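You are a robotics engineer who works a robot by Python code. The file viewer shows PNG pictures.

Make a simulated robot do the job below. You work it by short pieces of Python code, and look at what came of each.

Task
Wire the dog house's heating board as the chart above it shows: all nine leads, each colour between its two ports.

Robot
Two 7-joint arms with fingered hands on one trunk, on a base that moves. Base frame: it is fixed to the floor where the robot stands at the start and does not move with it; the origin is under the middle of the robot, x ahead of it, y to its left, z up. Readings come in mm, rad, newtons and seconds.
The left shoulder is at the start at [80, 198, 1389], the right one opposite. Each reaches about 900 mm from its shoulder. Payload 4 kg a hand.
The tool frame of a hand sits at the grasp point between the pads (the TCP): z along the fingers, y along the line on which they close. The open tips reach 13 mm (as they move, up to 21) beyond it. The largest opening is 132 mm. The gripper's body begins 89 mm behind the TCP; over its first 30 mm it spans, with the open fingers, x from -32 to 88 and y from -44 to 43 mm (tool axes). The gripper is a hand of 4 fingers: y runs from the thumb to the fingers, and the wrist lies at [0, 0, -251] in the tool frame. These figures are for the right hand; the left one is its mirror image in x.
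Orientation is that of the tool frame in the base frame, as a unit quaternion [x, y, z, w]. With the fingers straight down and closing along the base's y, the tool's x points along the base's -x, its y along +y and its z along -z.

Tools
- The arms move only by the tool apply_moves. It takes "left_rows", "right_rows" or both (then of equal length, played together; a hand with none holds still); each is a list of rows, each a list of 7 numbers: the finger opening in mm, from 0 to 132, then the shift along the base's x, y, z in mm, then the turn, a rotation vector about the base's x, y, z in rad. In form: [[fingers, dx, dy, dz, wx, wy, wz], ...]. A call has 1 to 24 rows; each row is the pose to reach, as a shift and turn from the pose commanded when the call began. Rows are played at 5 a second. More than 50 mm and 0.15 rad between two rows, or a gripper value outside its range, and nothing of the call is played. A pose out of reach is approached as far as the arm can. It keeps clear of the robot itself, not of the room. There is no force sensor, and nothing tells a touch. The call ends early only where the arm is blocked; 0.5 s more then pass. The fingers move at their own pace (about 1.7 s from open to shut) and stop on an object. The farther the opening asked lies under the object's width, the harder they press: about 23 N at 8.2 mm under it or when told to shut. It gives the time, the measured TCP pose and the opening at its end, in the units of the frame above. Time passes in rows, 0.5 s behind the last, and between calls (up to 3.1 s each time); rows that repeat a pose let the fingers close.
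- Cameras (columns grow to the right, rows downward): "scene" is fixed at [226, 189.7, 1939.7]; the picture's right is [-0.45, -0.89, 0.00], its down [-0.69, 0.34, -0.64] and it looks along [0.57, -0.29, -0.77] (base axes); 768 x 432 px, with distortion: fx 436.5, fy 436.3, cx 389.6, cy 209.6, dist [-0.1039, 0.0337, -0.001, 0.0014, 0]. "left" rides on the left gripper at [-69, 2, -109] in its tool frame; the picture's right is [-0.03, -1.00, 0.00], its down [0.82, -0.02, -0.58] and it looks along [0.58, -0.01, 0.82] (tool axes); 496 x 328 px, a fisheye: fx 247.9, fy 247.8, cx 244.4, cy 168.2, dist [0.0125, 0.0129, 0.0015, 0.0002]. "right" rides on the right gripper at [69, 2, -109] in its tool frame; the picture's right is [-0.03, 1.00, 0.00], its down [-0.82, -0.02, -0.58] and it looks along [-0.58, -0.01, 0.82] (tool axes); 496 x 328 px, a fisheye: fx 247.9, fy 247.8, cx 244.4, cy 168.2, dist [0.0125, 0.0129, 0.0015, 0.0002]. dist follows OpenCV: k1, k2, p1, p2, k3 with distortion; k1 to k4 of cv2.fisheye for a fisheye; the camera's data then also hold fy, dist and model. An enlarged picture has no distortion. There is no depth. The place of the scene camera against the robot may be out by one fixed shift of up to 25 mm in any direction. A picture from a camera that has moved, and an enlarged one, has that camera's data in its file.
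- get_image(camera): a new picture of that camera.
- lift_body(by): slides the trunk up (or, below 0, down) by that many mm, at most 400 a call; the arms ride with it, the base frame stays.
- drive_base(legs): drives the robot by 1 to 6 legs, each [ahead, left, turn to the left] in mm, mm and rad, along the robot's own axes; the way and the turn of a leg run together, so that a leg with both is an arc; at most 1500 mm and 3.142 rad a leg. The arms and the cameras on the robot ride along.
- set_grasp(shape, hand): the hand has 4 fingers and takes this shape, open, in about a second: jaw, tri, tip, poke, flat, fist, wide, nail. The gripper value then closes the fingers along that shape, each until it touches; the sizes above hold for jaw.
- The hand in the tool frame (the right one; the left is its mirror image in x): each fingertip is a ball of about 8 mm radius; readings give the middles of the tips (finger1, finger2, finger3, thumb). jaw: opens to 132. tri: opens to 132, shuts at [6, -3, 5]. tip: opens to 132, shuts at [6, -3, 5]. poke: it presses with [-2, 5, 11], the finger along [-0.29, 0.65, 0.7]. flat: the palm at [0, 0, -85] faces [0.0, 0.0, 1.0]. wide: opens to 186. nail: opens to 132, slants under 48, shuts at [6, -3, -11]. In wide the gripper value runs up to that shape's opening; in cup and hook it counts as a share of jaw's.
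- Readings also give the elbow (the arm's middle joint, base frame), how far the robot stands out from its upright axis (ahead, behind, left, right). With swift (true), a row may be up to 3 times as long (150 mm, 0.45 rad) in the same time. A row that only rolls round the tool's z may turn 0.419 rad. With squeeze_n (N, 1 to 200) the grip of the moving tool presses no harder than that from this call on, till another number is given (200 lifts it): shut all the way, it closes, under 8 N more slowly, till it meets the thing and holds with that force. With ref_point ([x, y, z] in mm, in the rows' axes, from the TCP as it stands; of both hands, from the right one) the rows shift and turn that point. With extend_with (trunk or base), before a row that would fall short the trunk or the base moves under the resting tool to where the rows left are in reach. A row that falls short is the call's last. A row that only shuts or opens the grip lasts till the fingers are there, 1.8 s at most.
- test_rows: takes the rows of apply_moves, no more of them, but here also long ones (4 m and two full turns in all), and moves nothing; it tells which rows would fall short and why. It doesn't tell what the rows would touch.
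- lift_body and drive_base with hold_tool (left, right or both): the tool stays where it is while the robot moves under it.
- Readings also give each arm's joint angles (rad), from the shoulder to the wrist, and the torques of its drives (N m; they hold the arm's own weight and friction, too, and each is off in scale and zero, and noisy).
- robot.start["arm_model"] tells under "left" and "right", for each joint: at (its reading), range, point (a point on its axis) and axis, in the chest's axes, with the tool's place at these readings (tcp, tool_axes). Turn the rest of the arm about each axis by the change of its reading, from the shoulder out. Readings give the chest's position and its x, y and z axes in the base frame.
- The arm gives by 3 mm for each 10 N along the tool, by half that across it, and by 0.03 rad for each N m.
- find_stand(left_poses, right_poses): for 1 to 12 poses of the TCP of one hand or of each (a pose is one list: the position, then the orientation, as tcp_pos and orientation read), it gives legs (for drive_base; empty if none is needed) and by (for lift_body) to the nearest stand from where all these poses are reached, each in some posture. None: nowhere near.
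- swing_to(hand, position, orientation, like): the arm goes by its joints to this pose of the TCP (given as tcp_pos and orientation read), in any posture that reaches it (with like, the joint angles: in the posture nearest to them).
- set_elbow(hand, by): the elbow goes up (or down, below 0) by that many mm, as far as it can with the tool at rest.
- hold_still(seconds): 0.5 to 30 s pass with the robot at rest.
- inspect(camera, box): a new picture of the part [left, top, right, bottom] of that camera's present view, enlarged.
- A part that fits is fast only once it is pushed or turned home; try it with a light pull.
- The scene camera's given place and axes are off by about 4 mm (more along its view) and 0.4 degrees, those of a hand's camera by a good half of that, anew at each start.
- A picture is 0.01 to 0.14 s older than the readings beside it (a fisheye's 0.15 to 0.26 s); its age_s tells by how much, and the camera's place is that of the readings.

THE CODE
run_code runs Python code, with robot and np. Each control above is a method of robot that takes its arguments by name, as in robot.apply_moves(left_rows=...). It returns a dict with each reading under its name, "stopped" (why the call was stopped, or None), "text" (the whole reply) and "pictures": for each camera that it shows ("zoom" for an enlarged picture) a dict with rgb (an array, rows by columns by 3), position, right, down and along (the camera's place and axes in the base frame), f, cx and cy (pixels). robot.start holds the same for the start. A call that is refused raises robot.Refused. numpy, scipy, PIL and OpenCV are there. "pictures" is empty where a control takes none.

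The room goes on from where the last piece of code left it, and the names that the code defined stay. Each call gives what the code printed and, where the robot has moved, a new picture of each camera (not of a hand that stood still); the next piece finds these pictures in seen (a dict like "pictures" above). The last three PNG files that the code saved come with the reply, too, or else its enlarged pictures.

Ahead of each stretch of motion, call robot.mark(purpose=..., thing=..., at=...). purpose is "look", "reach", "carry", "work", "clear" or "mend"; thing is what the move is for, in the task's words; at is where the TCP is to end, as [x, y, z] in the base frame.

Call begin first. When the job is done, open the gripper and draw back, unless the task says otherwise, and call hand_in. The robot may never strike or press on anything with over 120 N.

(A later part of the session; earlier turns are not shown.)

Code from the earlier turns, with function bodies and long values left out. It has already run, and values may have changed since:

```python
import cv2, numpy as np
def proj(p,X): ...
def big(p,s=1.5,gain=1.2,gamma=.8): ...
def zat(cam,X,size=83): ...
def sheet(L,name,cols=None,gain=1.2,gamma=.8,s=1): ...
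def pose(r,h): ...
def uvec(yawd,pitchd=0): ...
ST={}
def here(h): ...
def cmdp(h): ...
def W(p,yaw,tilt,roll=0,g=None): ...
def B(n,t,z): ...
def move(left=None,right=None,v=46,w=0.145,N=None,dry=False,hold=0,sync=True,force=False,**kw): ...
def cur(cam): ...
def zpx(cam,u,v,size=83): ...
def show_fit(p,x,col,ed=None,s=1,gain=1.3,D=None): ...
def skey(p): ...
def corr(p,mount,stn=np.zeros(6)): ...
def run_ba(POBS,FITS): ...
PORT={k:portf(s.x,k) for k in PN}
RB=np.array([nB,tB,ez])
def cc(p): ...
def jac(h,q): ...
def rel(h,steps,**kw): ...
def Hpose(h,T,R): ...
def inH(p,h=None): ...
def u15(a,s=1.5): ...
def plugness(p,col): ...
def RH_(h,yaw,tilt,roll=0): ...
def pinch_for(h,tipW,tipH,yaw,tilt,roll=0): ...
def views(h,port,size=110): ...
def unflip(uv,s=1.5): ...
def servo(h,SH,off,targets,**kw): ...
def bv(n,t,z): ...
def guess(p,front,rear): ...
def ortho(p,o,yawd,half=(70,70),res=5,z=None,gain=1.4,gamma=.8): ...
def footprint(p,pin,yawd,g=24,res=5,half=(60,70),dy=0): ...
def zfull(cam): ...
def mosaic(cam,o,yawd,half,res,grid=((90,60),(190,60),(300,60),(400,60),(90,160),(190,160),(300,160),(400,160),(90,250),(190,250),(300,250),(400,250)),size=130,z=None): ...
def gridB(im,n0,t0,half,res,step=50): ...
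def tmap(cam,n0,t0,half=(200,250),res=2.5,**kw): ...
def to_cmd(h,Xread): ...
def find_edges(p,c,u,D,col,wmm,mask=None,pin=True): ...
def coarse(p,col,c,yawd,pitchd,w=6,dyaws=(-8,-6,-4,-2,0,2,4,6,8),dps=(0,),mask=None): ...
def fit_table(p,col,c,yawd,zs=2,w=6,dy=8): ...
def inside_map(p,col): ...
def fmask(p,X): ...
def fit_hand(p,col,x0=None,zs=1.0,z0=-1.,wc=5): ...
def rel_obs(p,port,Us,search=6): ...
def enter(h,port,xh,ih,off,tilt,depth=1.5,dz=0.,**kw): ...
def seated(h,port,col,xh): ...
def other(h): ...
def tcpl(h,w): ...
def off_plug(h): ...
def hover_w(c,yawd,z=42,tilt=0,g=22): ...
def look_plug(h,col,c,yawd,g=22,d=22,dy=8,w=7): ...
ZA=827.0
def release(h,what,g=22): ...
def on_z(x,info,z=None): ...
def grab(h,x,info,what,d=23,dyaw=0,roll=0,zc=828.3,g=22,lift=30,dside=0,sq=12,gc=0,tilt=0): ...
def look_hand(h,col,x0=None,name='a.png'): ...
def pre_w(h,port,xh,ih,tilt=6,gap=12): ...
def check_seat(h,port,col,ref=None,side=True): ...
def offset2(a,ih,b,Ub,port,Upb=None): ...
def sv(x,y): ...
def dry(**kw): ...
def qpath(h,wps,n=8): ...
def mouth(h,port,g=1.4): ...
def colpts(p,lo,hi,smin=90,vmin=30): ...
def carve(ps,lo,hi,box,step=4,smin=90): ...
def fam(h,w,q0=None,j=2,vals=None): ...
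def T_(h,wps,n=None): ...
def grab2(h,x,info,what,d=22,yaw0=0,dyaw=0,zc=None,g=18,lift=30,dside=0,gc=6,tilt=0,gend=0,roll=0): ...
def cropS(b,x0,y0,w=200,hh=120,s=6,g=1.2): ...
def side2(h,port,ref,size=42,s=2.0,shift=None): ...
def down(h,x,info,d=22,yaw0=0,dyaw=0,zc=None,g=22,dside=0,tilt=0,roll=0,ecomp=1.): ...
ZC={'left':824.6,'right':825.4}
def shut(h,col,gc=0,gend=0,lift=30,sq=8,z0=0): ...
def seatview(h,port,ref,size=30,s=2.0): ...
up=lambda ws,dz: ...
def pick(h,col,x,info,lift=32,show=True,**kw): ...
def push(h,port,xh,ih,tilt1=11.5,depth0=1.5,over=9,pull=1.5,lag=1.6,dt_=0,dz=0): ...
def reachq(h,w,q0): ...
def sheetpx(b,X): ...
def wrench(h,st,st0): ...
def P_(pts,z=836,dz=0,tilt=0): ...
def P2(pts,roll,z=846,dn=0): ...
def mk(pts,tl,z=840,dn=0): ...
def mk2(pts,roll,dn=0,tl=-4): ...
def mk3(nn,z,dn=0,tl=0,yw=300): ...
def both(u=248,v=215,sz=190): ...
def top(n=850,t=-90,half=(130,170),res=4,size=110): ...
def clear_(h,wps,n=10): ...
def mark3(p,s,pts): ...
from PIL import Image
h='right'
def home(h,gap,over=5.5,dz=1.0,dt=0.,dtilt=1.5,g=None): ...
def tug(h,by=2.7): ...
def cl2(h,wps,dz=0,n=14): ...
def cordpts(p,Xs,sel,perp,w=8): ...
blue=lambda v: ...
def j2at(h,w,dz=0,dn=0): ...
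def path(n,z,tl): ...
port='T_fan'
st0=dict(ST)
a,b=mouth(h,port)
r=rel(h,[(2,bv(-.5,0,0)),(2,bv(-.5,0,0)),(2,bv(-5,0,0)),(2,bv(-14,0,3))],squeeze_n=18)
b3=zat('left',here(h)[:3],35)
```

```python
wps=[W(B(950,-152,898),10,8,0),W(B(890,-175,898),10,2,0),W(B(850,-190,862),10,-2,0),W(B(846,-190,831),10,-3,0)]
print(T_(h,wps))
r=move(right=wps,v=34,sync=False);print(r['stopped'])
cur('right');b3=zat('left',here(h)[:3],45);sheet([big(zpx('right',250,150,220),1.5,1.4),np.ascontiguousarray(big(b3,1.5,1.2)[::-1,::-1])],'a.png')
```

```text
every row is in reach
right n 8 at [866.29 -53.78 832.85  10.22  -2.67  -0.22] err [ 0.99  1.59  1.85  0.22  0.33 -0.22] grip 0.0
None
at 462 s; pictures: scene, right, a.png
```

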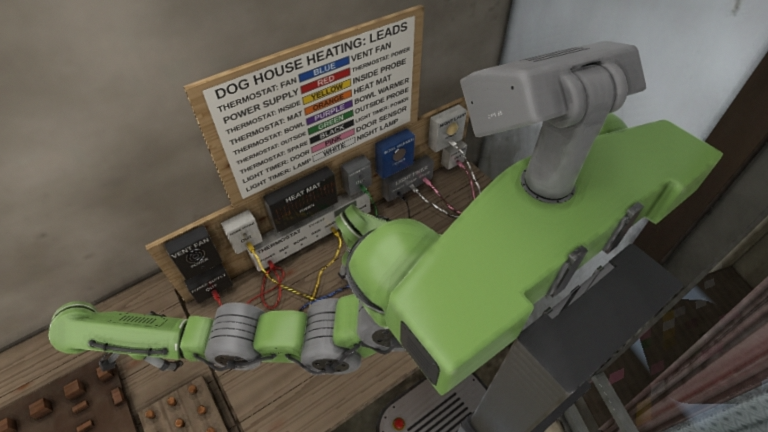

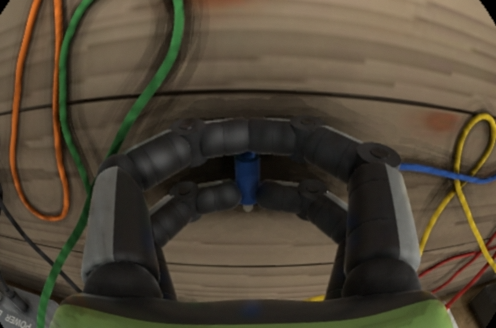

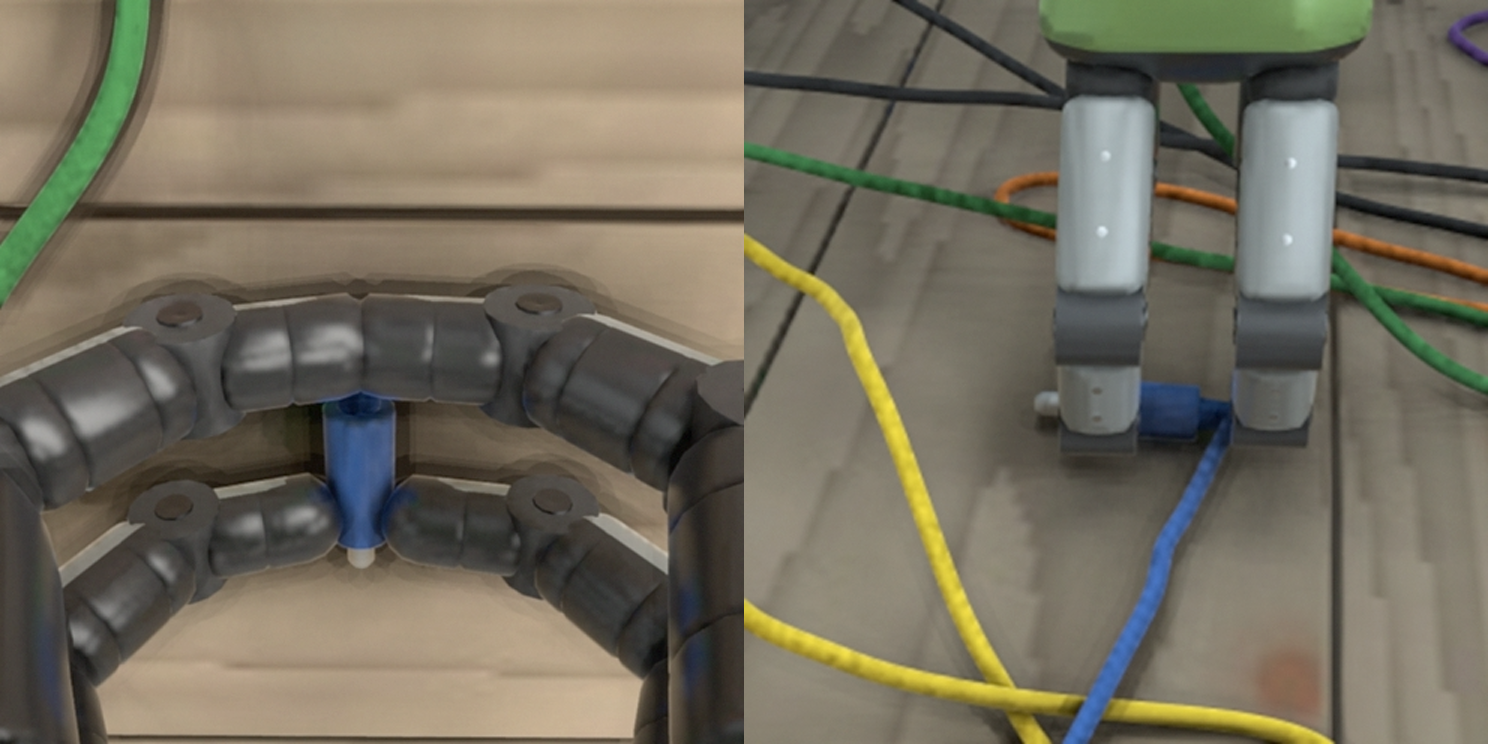

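```python
r=rel(h,[(2,[0,0,-3.5]),(22,[0,0,-3.5]),(22,[0,0,-1])],squeeze_n=12)
c=here(h)[:3]+7*uvec(10);c[2]=ZA
x,info=look_plug(h,'blue',c,10,w=8,dy=8);print(RB@x[:3],RB@here(h)[:3])
cur('left');Hp,HR=Hpose(h,*pose(ST,h));b3=zat('left',Hp+HR@[10,0,70],50);q=cc(b3);im=np.ascontiguousarray(big(b3,2.4,1.3))
for xx in (0,10,20,25,30,35):
    for zz in (0,90,100,110,120,130,140):
        u=(proj(q,Hp+HR@[xx,8,zz])+.5)*2.4-.5;cv2.circle(im,tuple(int(round(v)) for v in u),2,(255,0,0) if xx%10==0 else (255,255,0),-1)
Image.fromarray(im[::-1,::-1]).save('b.png')
```

```text
right at [865.69 -54.28 828.05  10.22  -2.67  -0.22] err [ 0.39  1.09 -1.95  0.22  0.33 -0.22] grip 23.1 tq [-0.2, 13.75, 12.29, 6.99, 0.06, 0.14, 0.04]
blue fit [873.39 -53.31 827.01   9.77   1.45] rms 0.78 n 61 score 0.42 sd [0.23 0.06 0.25]
[ 854.31 -189.23  827.01] [ 846.55 -188.99  828.05]
at 463 s; pictures: scene, right, a.png, b.png
```

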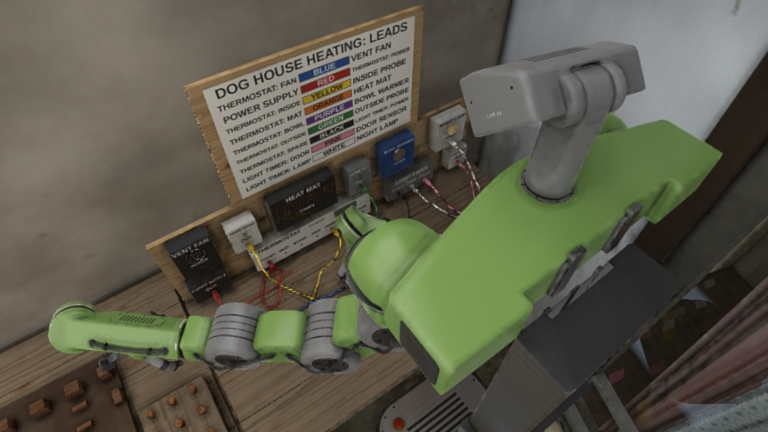

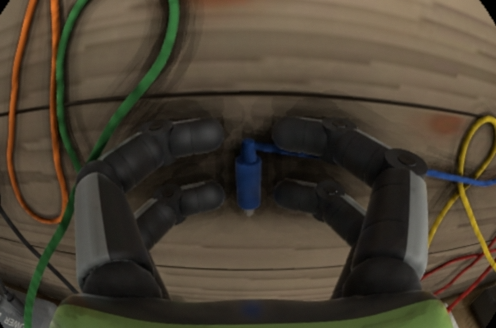

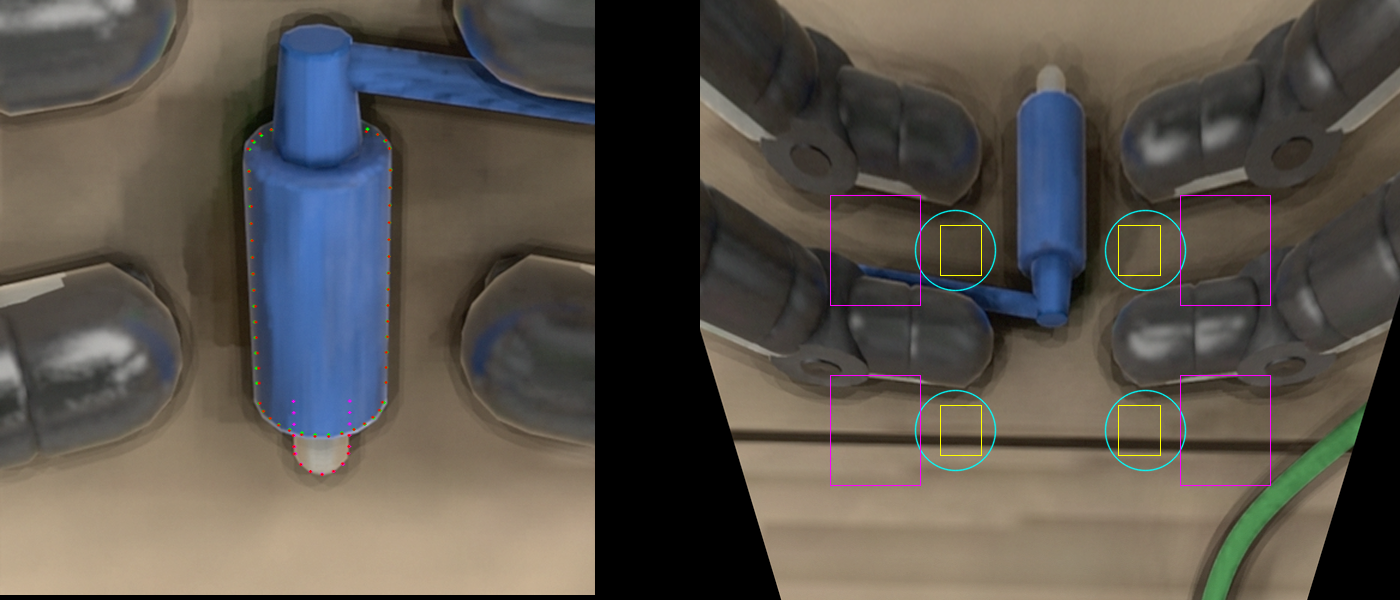

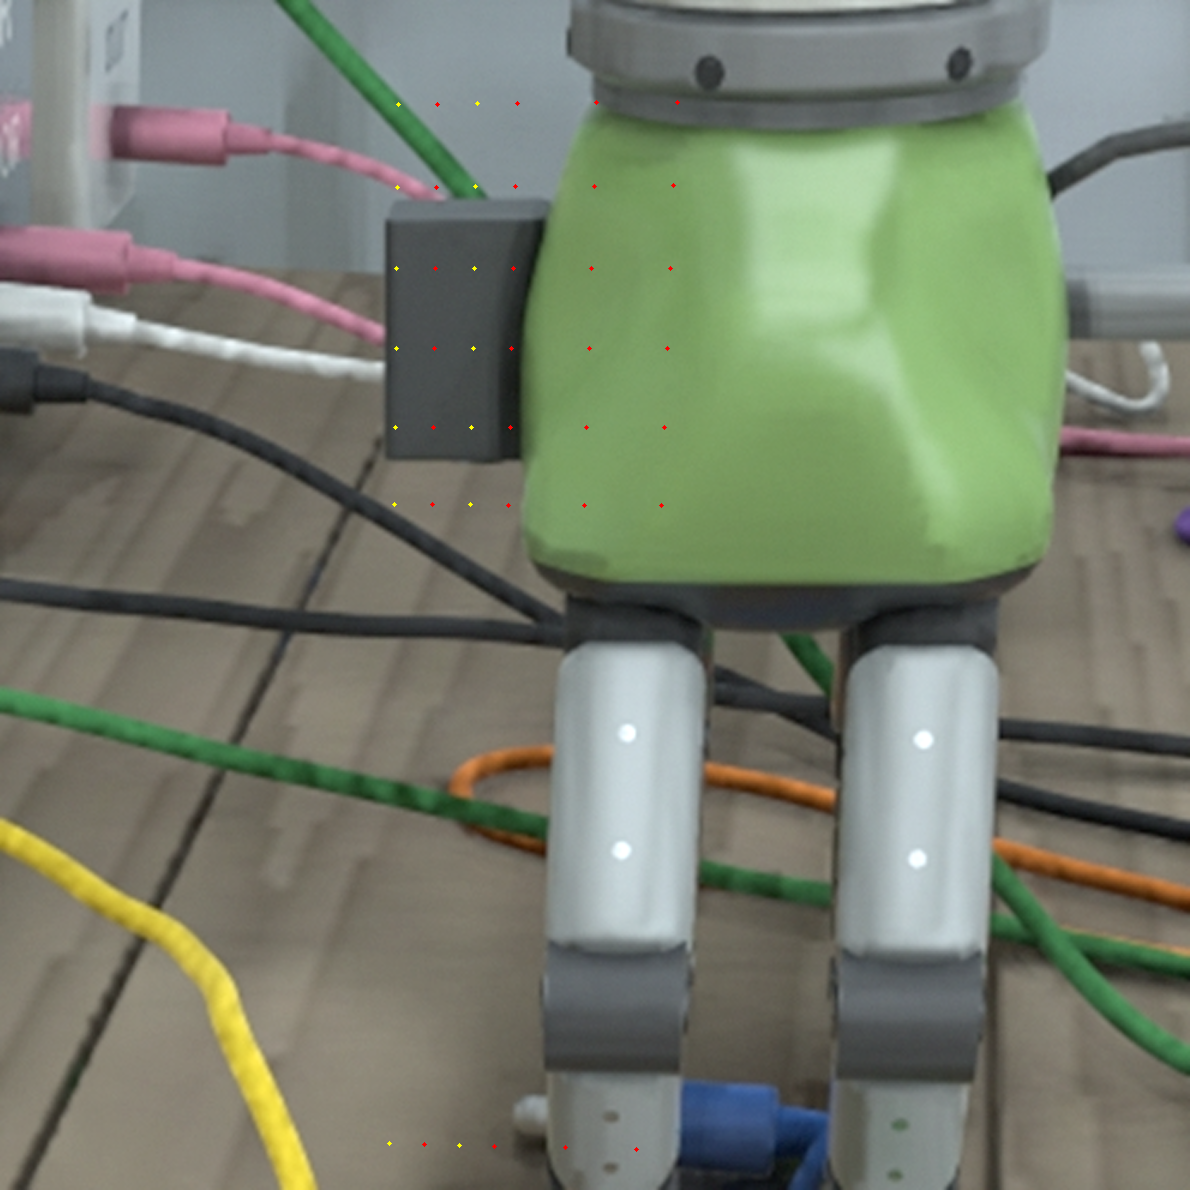

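```python
print({k:np.round(RB@v,1) for k,v in PORT.items()})
c=on_z(x,info);e=(here(h)-cmdp(h))*.3;pc=c-21*uvec(x[3])-e[:3];pc[2]=ZC[h];c0=cmdp(h);D=pc-c0[:3];A=np.array([x[3]-3,-1.5,0])-c0[3:];print(D,A)
robot.mark(purpose='mend',thing='blue plug: grip it farther back',at=tcpl(h,np.r_[pc,x[3],-1.5,0]))
r=rel(h,[(22,D*[.55,.55,.3],A*.6),(22,D,A),(22,D,A),(6,D,A),(6,D,A),(6,D+[0,0,8],A),(6,D+[0,0,18],A)],squeeze_n=12);print(r['right_fingertips'])
xh,ih,im=look_hand(h,'blue');b3=zat('left',here(h)[:3],30);sheet([im,np.ascontiguousarray(big(b3,1.5,1.2)[::-1,::-1])],'a.png')
```

```text
{'T_power': array([1010. ,   14.9,  864.4]), 'T_mat': array([1010. ,  -38.9,  864.4]), 'T_bowl': array([1010. ,  -92.9,  864.4]), 'T_fan': array([1010. , -146.8,  864.4]), 'T_inside': array([1010. , -200.8,  864.4]), 'T_outside': array([1010. , -255. ,  864.4]), 'T_spare': array([1010. , -309.1,  864.4]), 'heatmat': array([1009.9, -134.2,  984.5]), 'inside': array([1010. ,   50.8,  984.5]), 'vent': array([1009.9,  183. ,  984.5]), 'supply': array([1010.2,  189.9,  864.4]), 'outside': array([1010.1, -314.8,  984.5]), 'bowl': array([1010. , -455.2,  984.5]), 'L_power': array([1009.9, -456. ,  864.4]), 'L_lamp': array([1009.9, -511.3,  864.4]), 'L_door': array([1009.9, -566.8,  864.4]), 'lamp': array([1010.1, -666.6,  984.5]), 'door': array([1009.9, -717.1,  864.4])}
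[-12.72  -1.83  -4.6 ] [-3.23  1.5   0.  ]
right at [852.   -56.39 842.8    6.99  -1.26   0.08] err [-0.58  0.81 -0.6   0.22  0.24  0.08] grip 6.0 tq [1.49, 13.79, 12.92, 7.88, -0.02, 0.03, -0.03]
[[18.0, 4.5, -14.0], [-18.2, 11.8, -11.2], [-17.7, -12.2, -11.2], [19.3, -7.8, -13.3]]
blue in hand [20.04 -0.61 -1.56  1.77  0.45] sd [0.57 0.06 0.44 0.26 1.06] rms 0.41 n 30 b [ 0.   -1.23 -1.71] S [26.83 -0.4  -1.5 ]
at 466 s; pictures: scene, right, a.png
```

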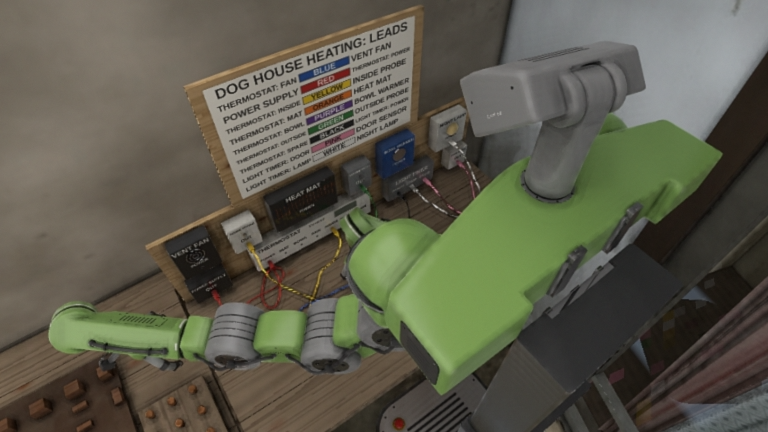

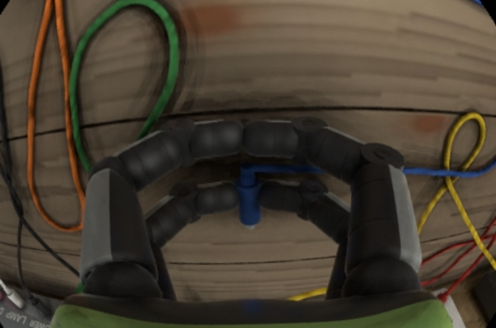

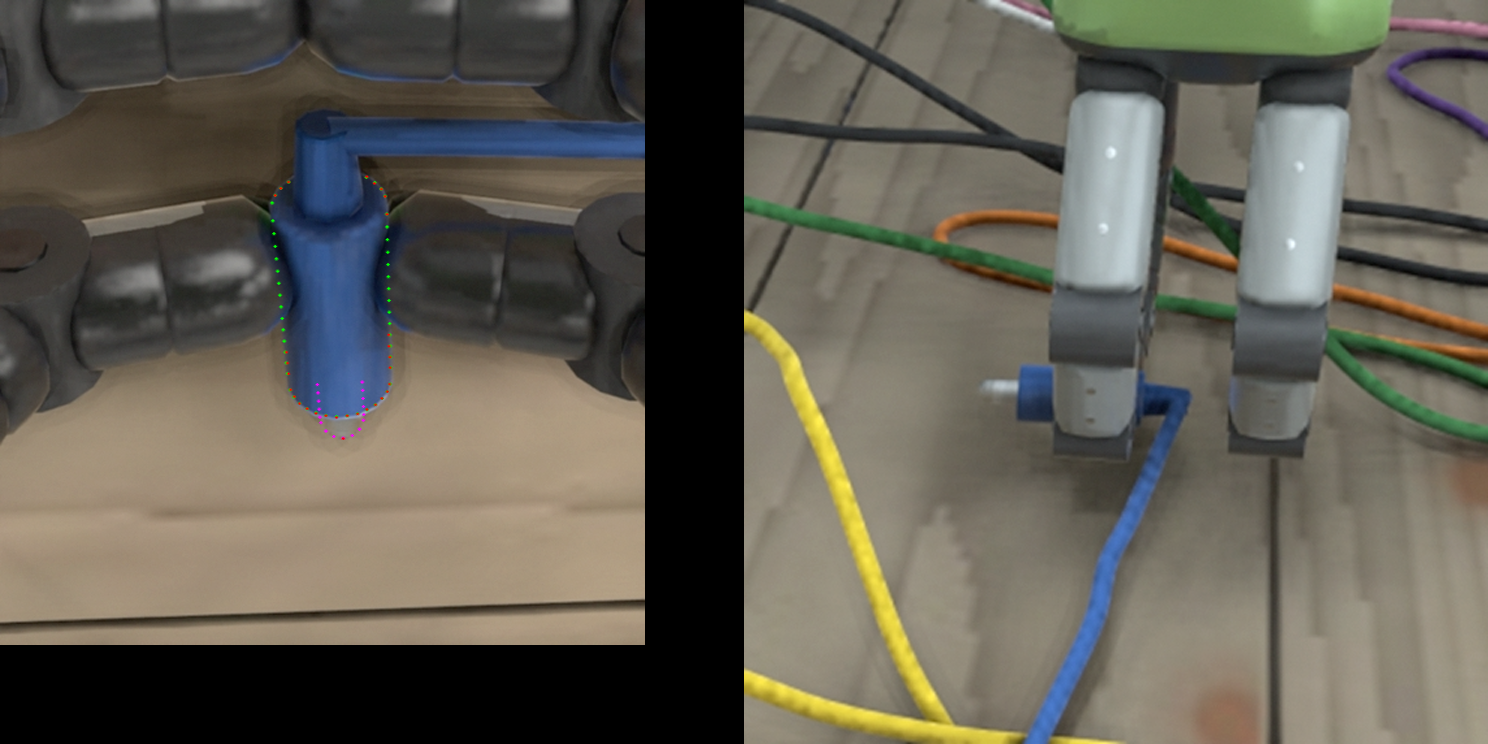

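```python
robot.mark(purpose='carry',thing='blue plug to THERMOSTAT: FAN',at=tcpl(h,pre_w(h,port,xh,ih,tilt=3)))
r=rel(h,[(2,[0,0,0]),(2,[0,0,10])],squeeze_n=30);print(r['right_fingertips'])
ih['S']=np.array([28.,-.4,-3.]);pw=pre_w(h,port,xh,ih,tilt=2.5,gap=12)
wps=[W(B(860,-180,885),8,0,0),W(B(925,-152,895),8,2,0),W(B(960,-147,876),7.5,2.5,0),(pw,None)]
print(T_(h,wps))
r=move(right=wps,v=34,sync=False,hold=1);print(r['stopped'],r['right_fingertips'])
a,b=views(h,port);xh,ih=fit_hand(a,'blue',xh)
sheet([show_fit(ih['q'],xh,'blue',ih['eds'][0],1.5,1.4),big(b,1.5,1.2)[::-1,::-1]],'a.png')
Image.fromarray(cropS(b,1040,320,280,120,5)).save('b.png')
```

```text
right at [853.6  -56.29 852.1    6.99  -1.26   0.08] err [ 1.02  0.91 -1.3   0.22  0.24  0.08] grip 1.1 tq [0.66, 14.37, 12.68, 7.38, 0.04, 0.01, 0.0]
[[17.9, 4.0, -12.2], [-18.0, 11.0, -11.0], [-18.2, -11.2, -12.7], [19.8, -5.9, -12.5]]
every row is in reach
right n 7 at [980.9    9.49 867.85   7.58   2.76   0.05] err [0.15 1.61 0.21 0.35 0.26 0.05] grip 0.6
None [[17.9, 4.0, -12.2], [-18.0, 11.0, -11.0], [-18.2, -11.2, -12.7], [19.8, -5.9, -12.5]]
blue in hand [19.72 -0.14 -2.05  1.28 -0.64] sd [0.5  0.05 0.41 0.22 0.82] rms 0.63 n 35 b [ 0.   -0.58 -1.83] S [26.52  0.01 -2.13]
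at 469 s; pictures: scene, right, a.png, b.png
```

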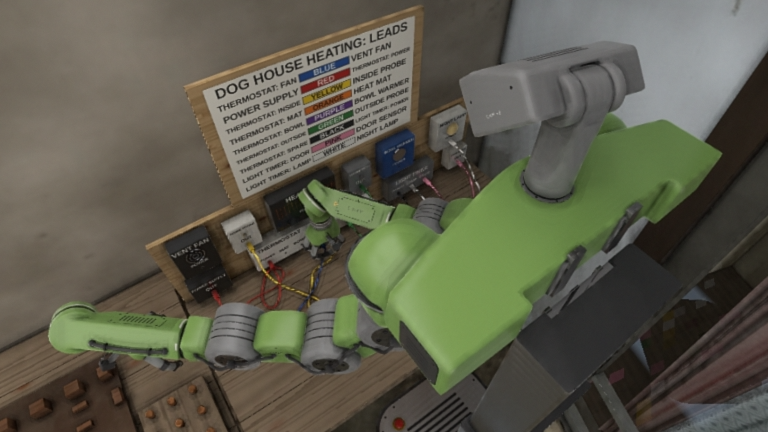

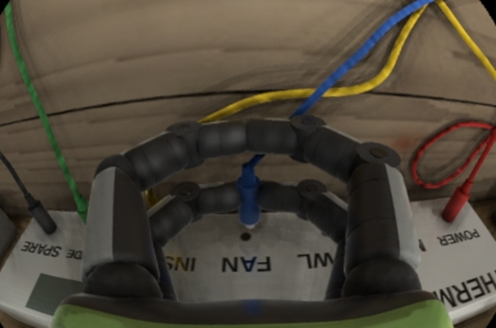

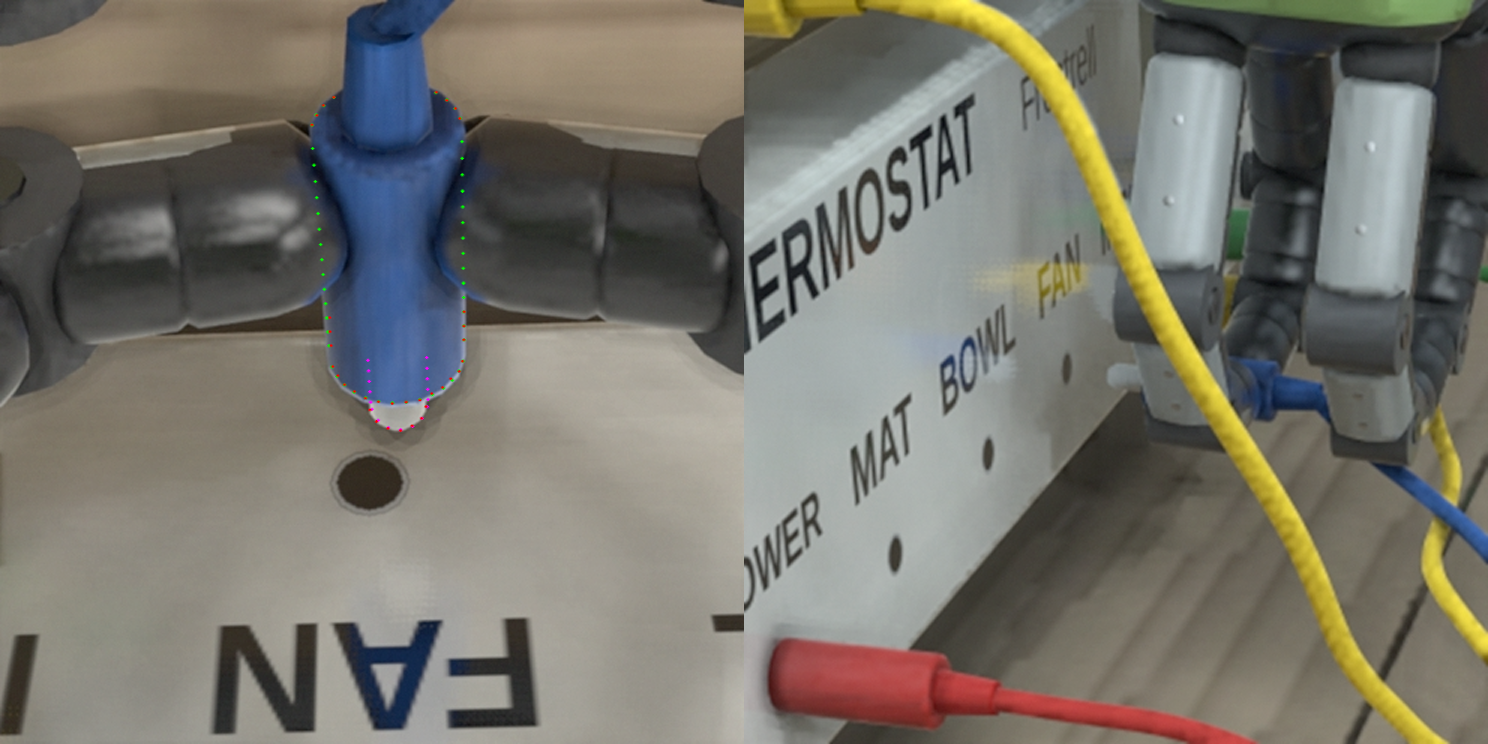

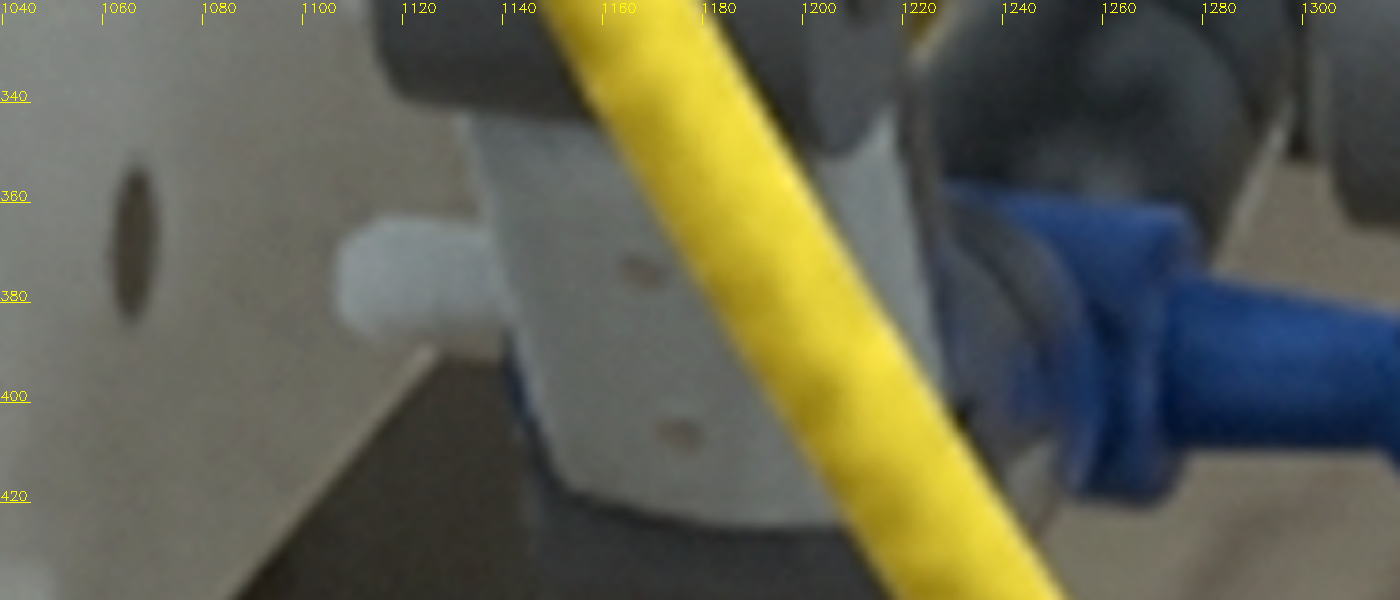

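```python
off=offset2(a,ih,b,sv(1119,375.7),port,sv(1066.5,368.5))
ih['S']=np.array([28.,0,-3.5])
r=enter(h,port,xh,ih,off,2.5,depth=2.0,dz=0.7)
a,b=mouth(h,port);Image.fromarray(cropS(b,1040,310,260,120,6)).save('b.png');print(r['right_fingertips'],RB@here(h)[:3])
```

```text
own port r 3.27 e 0.018 cam shift [-1.08  1.26 -1.55] mono [-14.18   3.44   1.09]
side port r 3.26 e 0.133 cam shift [-0.91  0.82 -3.16] two views [-12.87   3.4    0.23] [0.14, 0.14]
right at [996.02   6.32 865.88   8.14   2.52  -0.18] err [ 0.02 -0.29 -2.23  0.42  0.02 -0.18] grip 0.5 tq [3.26, 23.67, 16.25, 8.58, -0.53, -0.95, 0.05]
[[17.9, 4.0, -12.2], [-18.0, 11.0, -11.0], [-18.2, -11.2, -12.7], [17.6, -6.0, -11.8]] [ 984.75 -149.52  865.88]
at 470 s; pictures: scene, right, a.png, b.png
```

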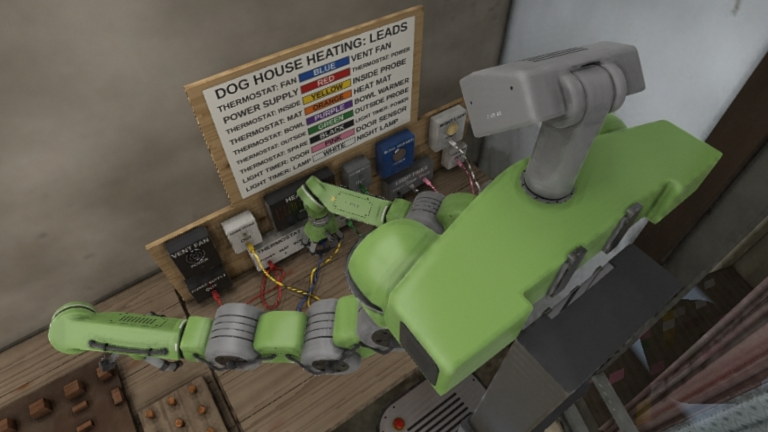

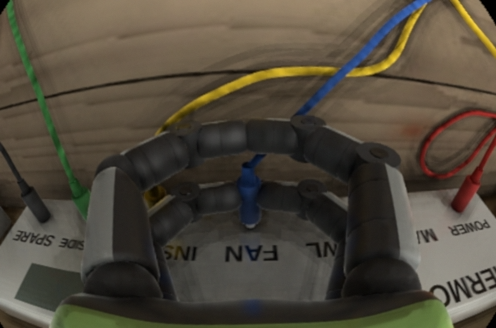

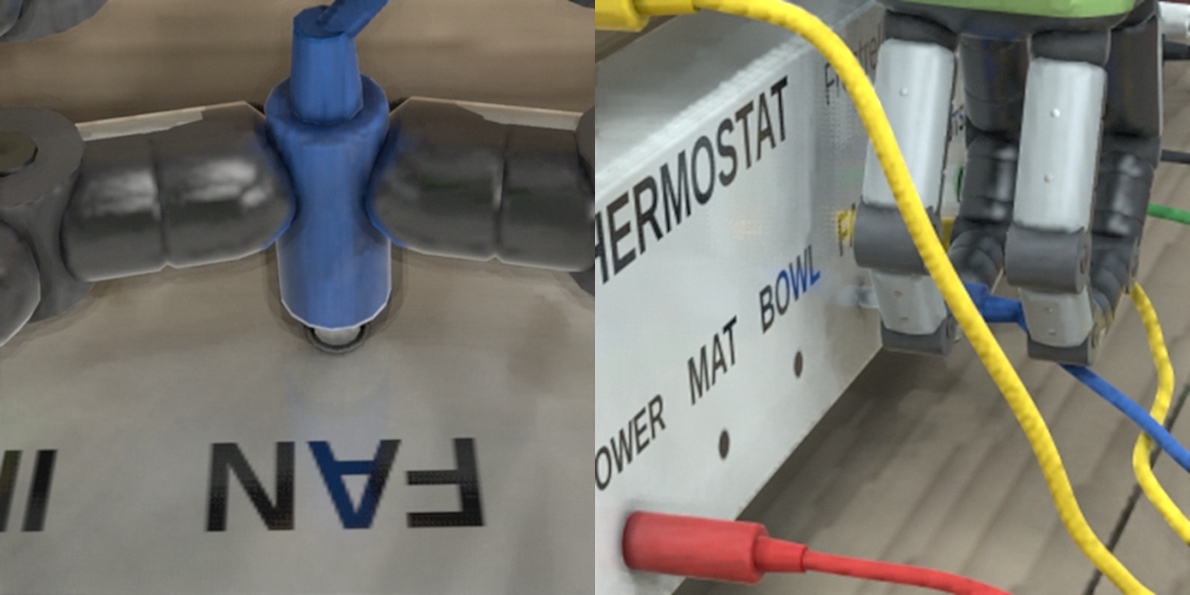

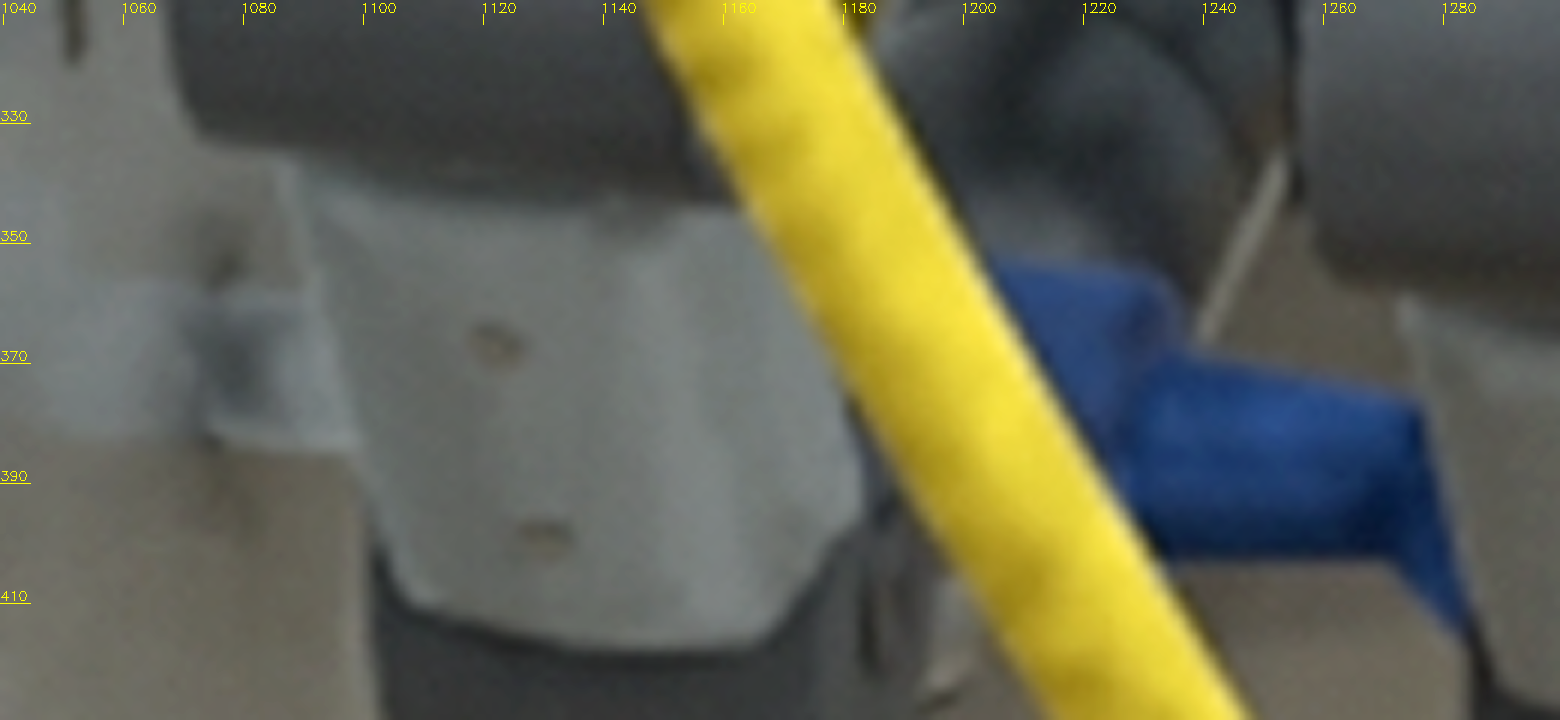

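```python
st0=dict(ST);r=home(h,6.5,over=6.5,dz=1.8,dt=0.3,dtilt=1.2)
a,b=mouth(h,port);Image.fromarray(cropS(b,1040,310,260,120,6)).save('b.png');print(r['right_fingertips'],RB@here(h)[:3],wrench(h,ST,st0))
```

```text
right at [1003.07    7.26  866.07    7.92    3.8     0.08] err [-5.73 -1.68 -3.85  0.2   0.1   0.08] grip 0.5 tq [7.06, 28.6, 20.99, 12.38, -1.7, -2.89, -0.03]
[[17.9, 4.0, -12.2], [-18.0, 11.0, -11.0], [-18.2, -11.2, -12.7], [17.6, -6.0, -11.8]] [ 991.86 -149.69  866.07] (array([ 8.96, -0.29,  3.63]), array([ 0.97, -0.97,  0.15,  0.4 ,  0.07,  0.02, -0.08]))
at 472 s; pictures: scene, right, a.png, b.png
```

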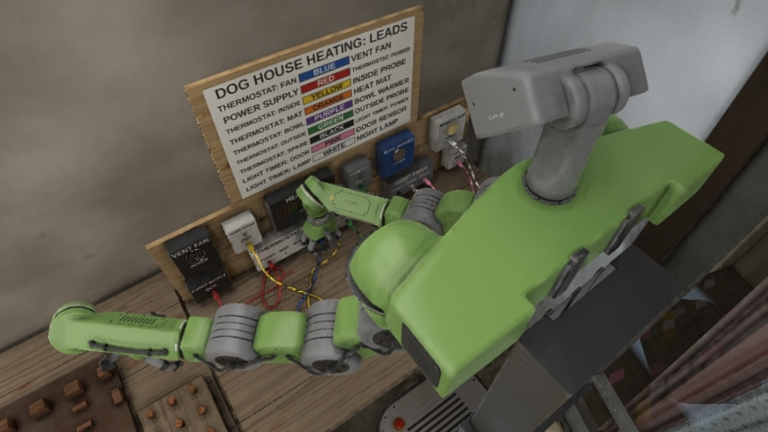

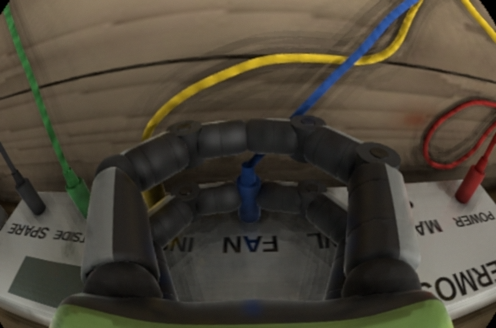

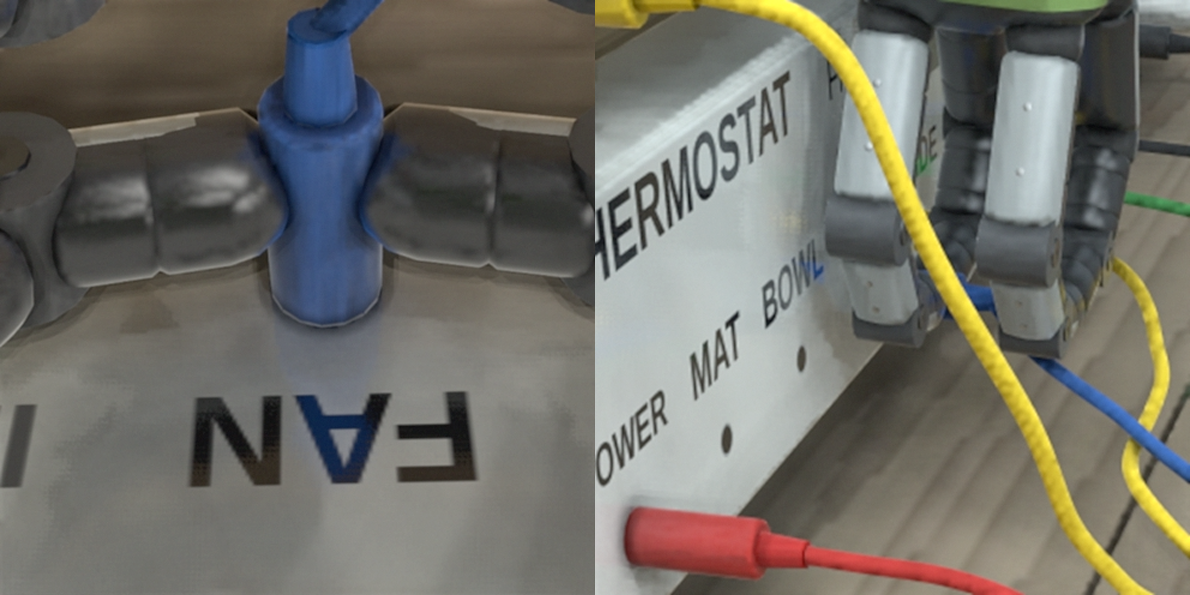

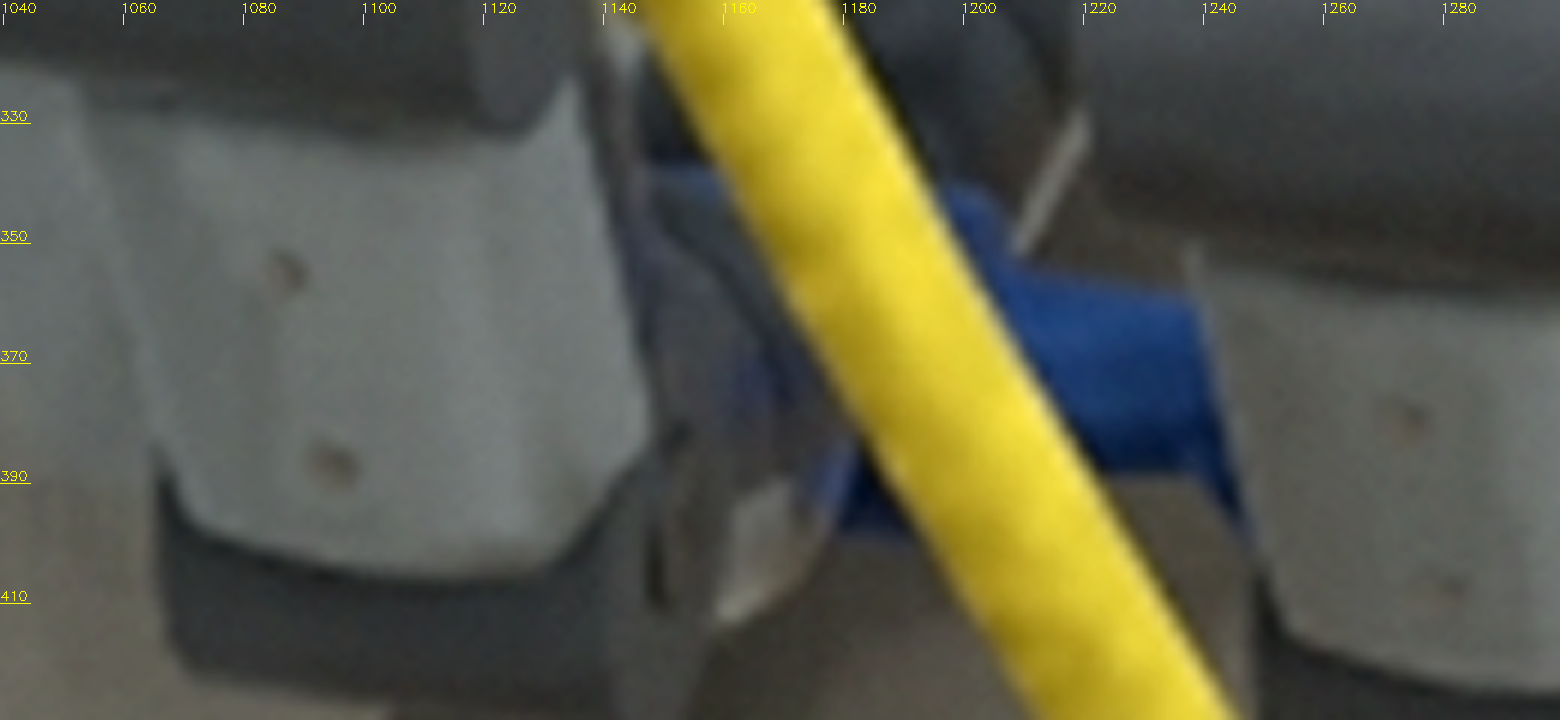

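```python
r=tug(h)
a,b=mouth(h,port);Image.fromarray(cropS(b,1040,310,260,120,5)).save('b.png');print(RB@here(h)[:3],wrench(h,ST,st0))
Image.fromarray(tmap('left',700,-120,half=(150,300),res=2.6)).save('c.png')
```

```text
right at [1001.89    8.72  865.97    8.15    4.14    0.05] err [ 1.6   1.13 -1.06  0.43  0.44  0.05] grip 0.4 tq [2.1, 21.06, 14.39, 7.54, -0.5, -0.48, -0.04]
[ 990.93 -148.06  865.97] (array([-1.89, -0.7 , -2.05]), array([-0.96, -0.4 , -0.13,  0.21, -0.1 ,  0.01, -0.1 ]))
at 473 s; pictures: scene, a.png, b.png, c.png
```

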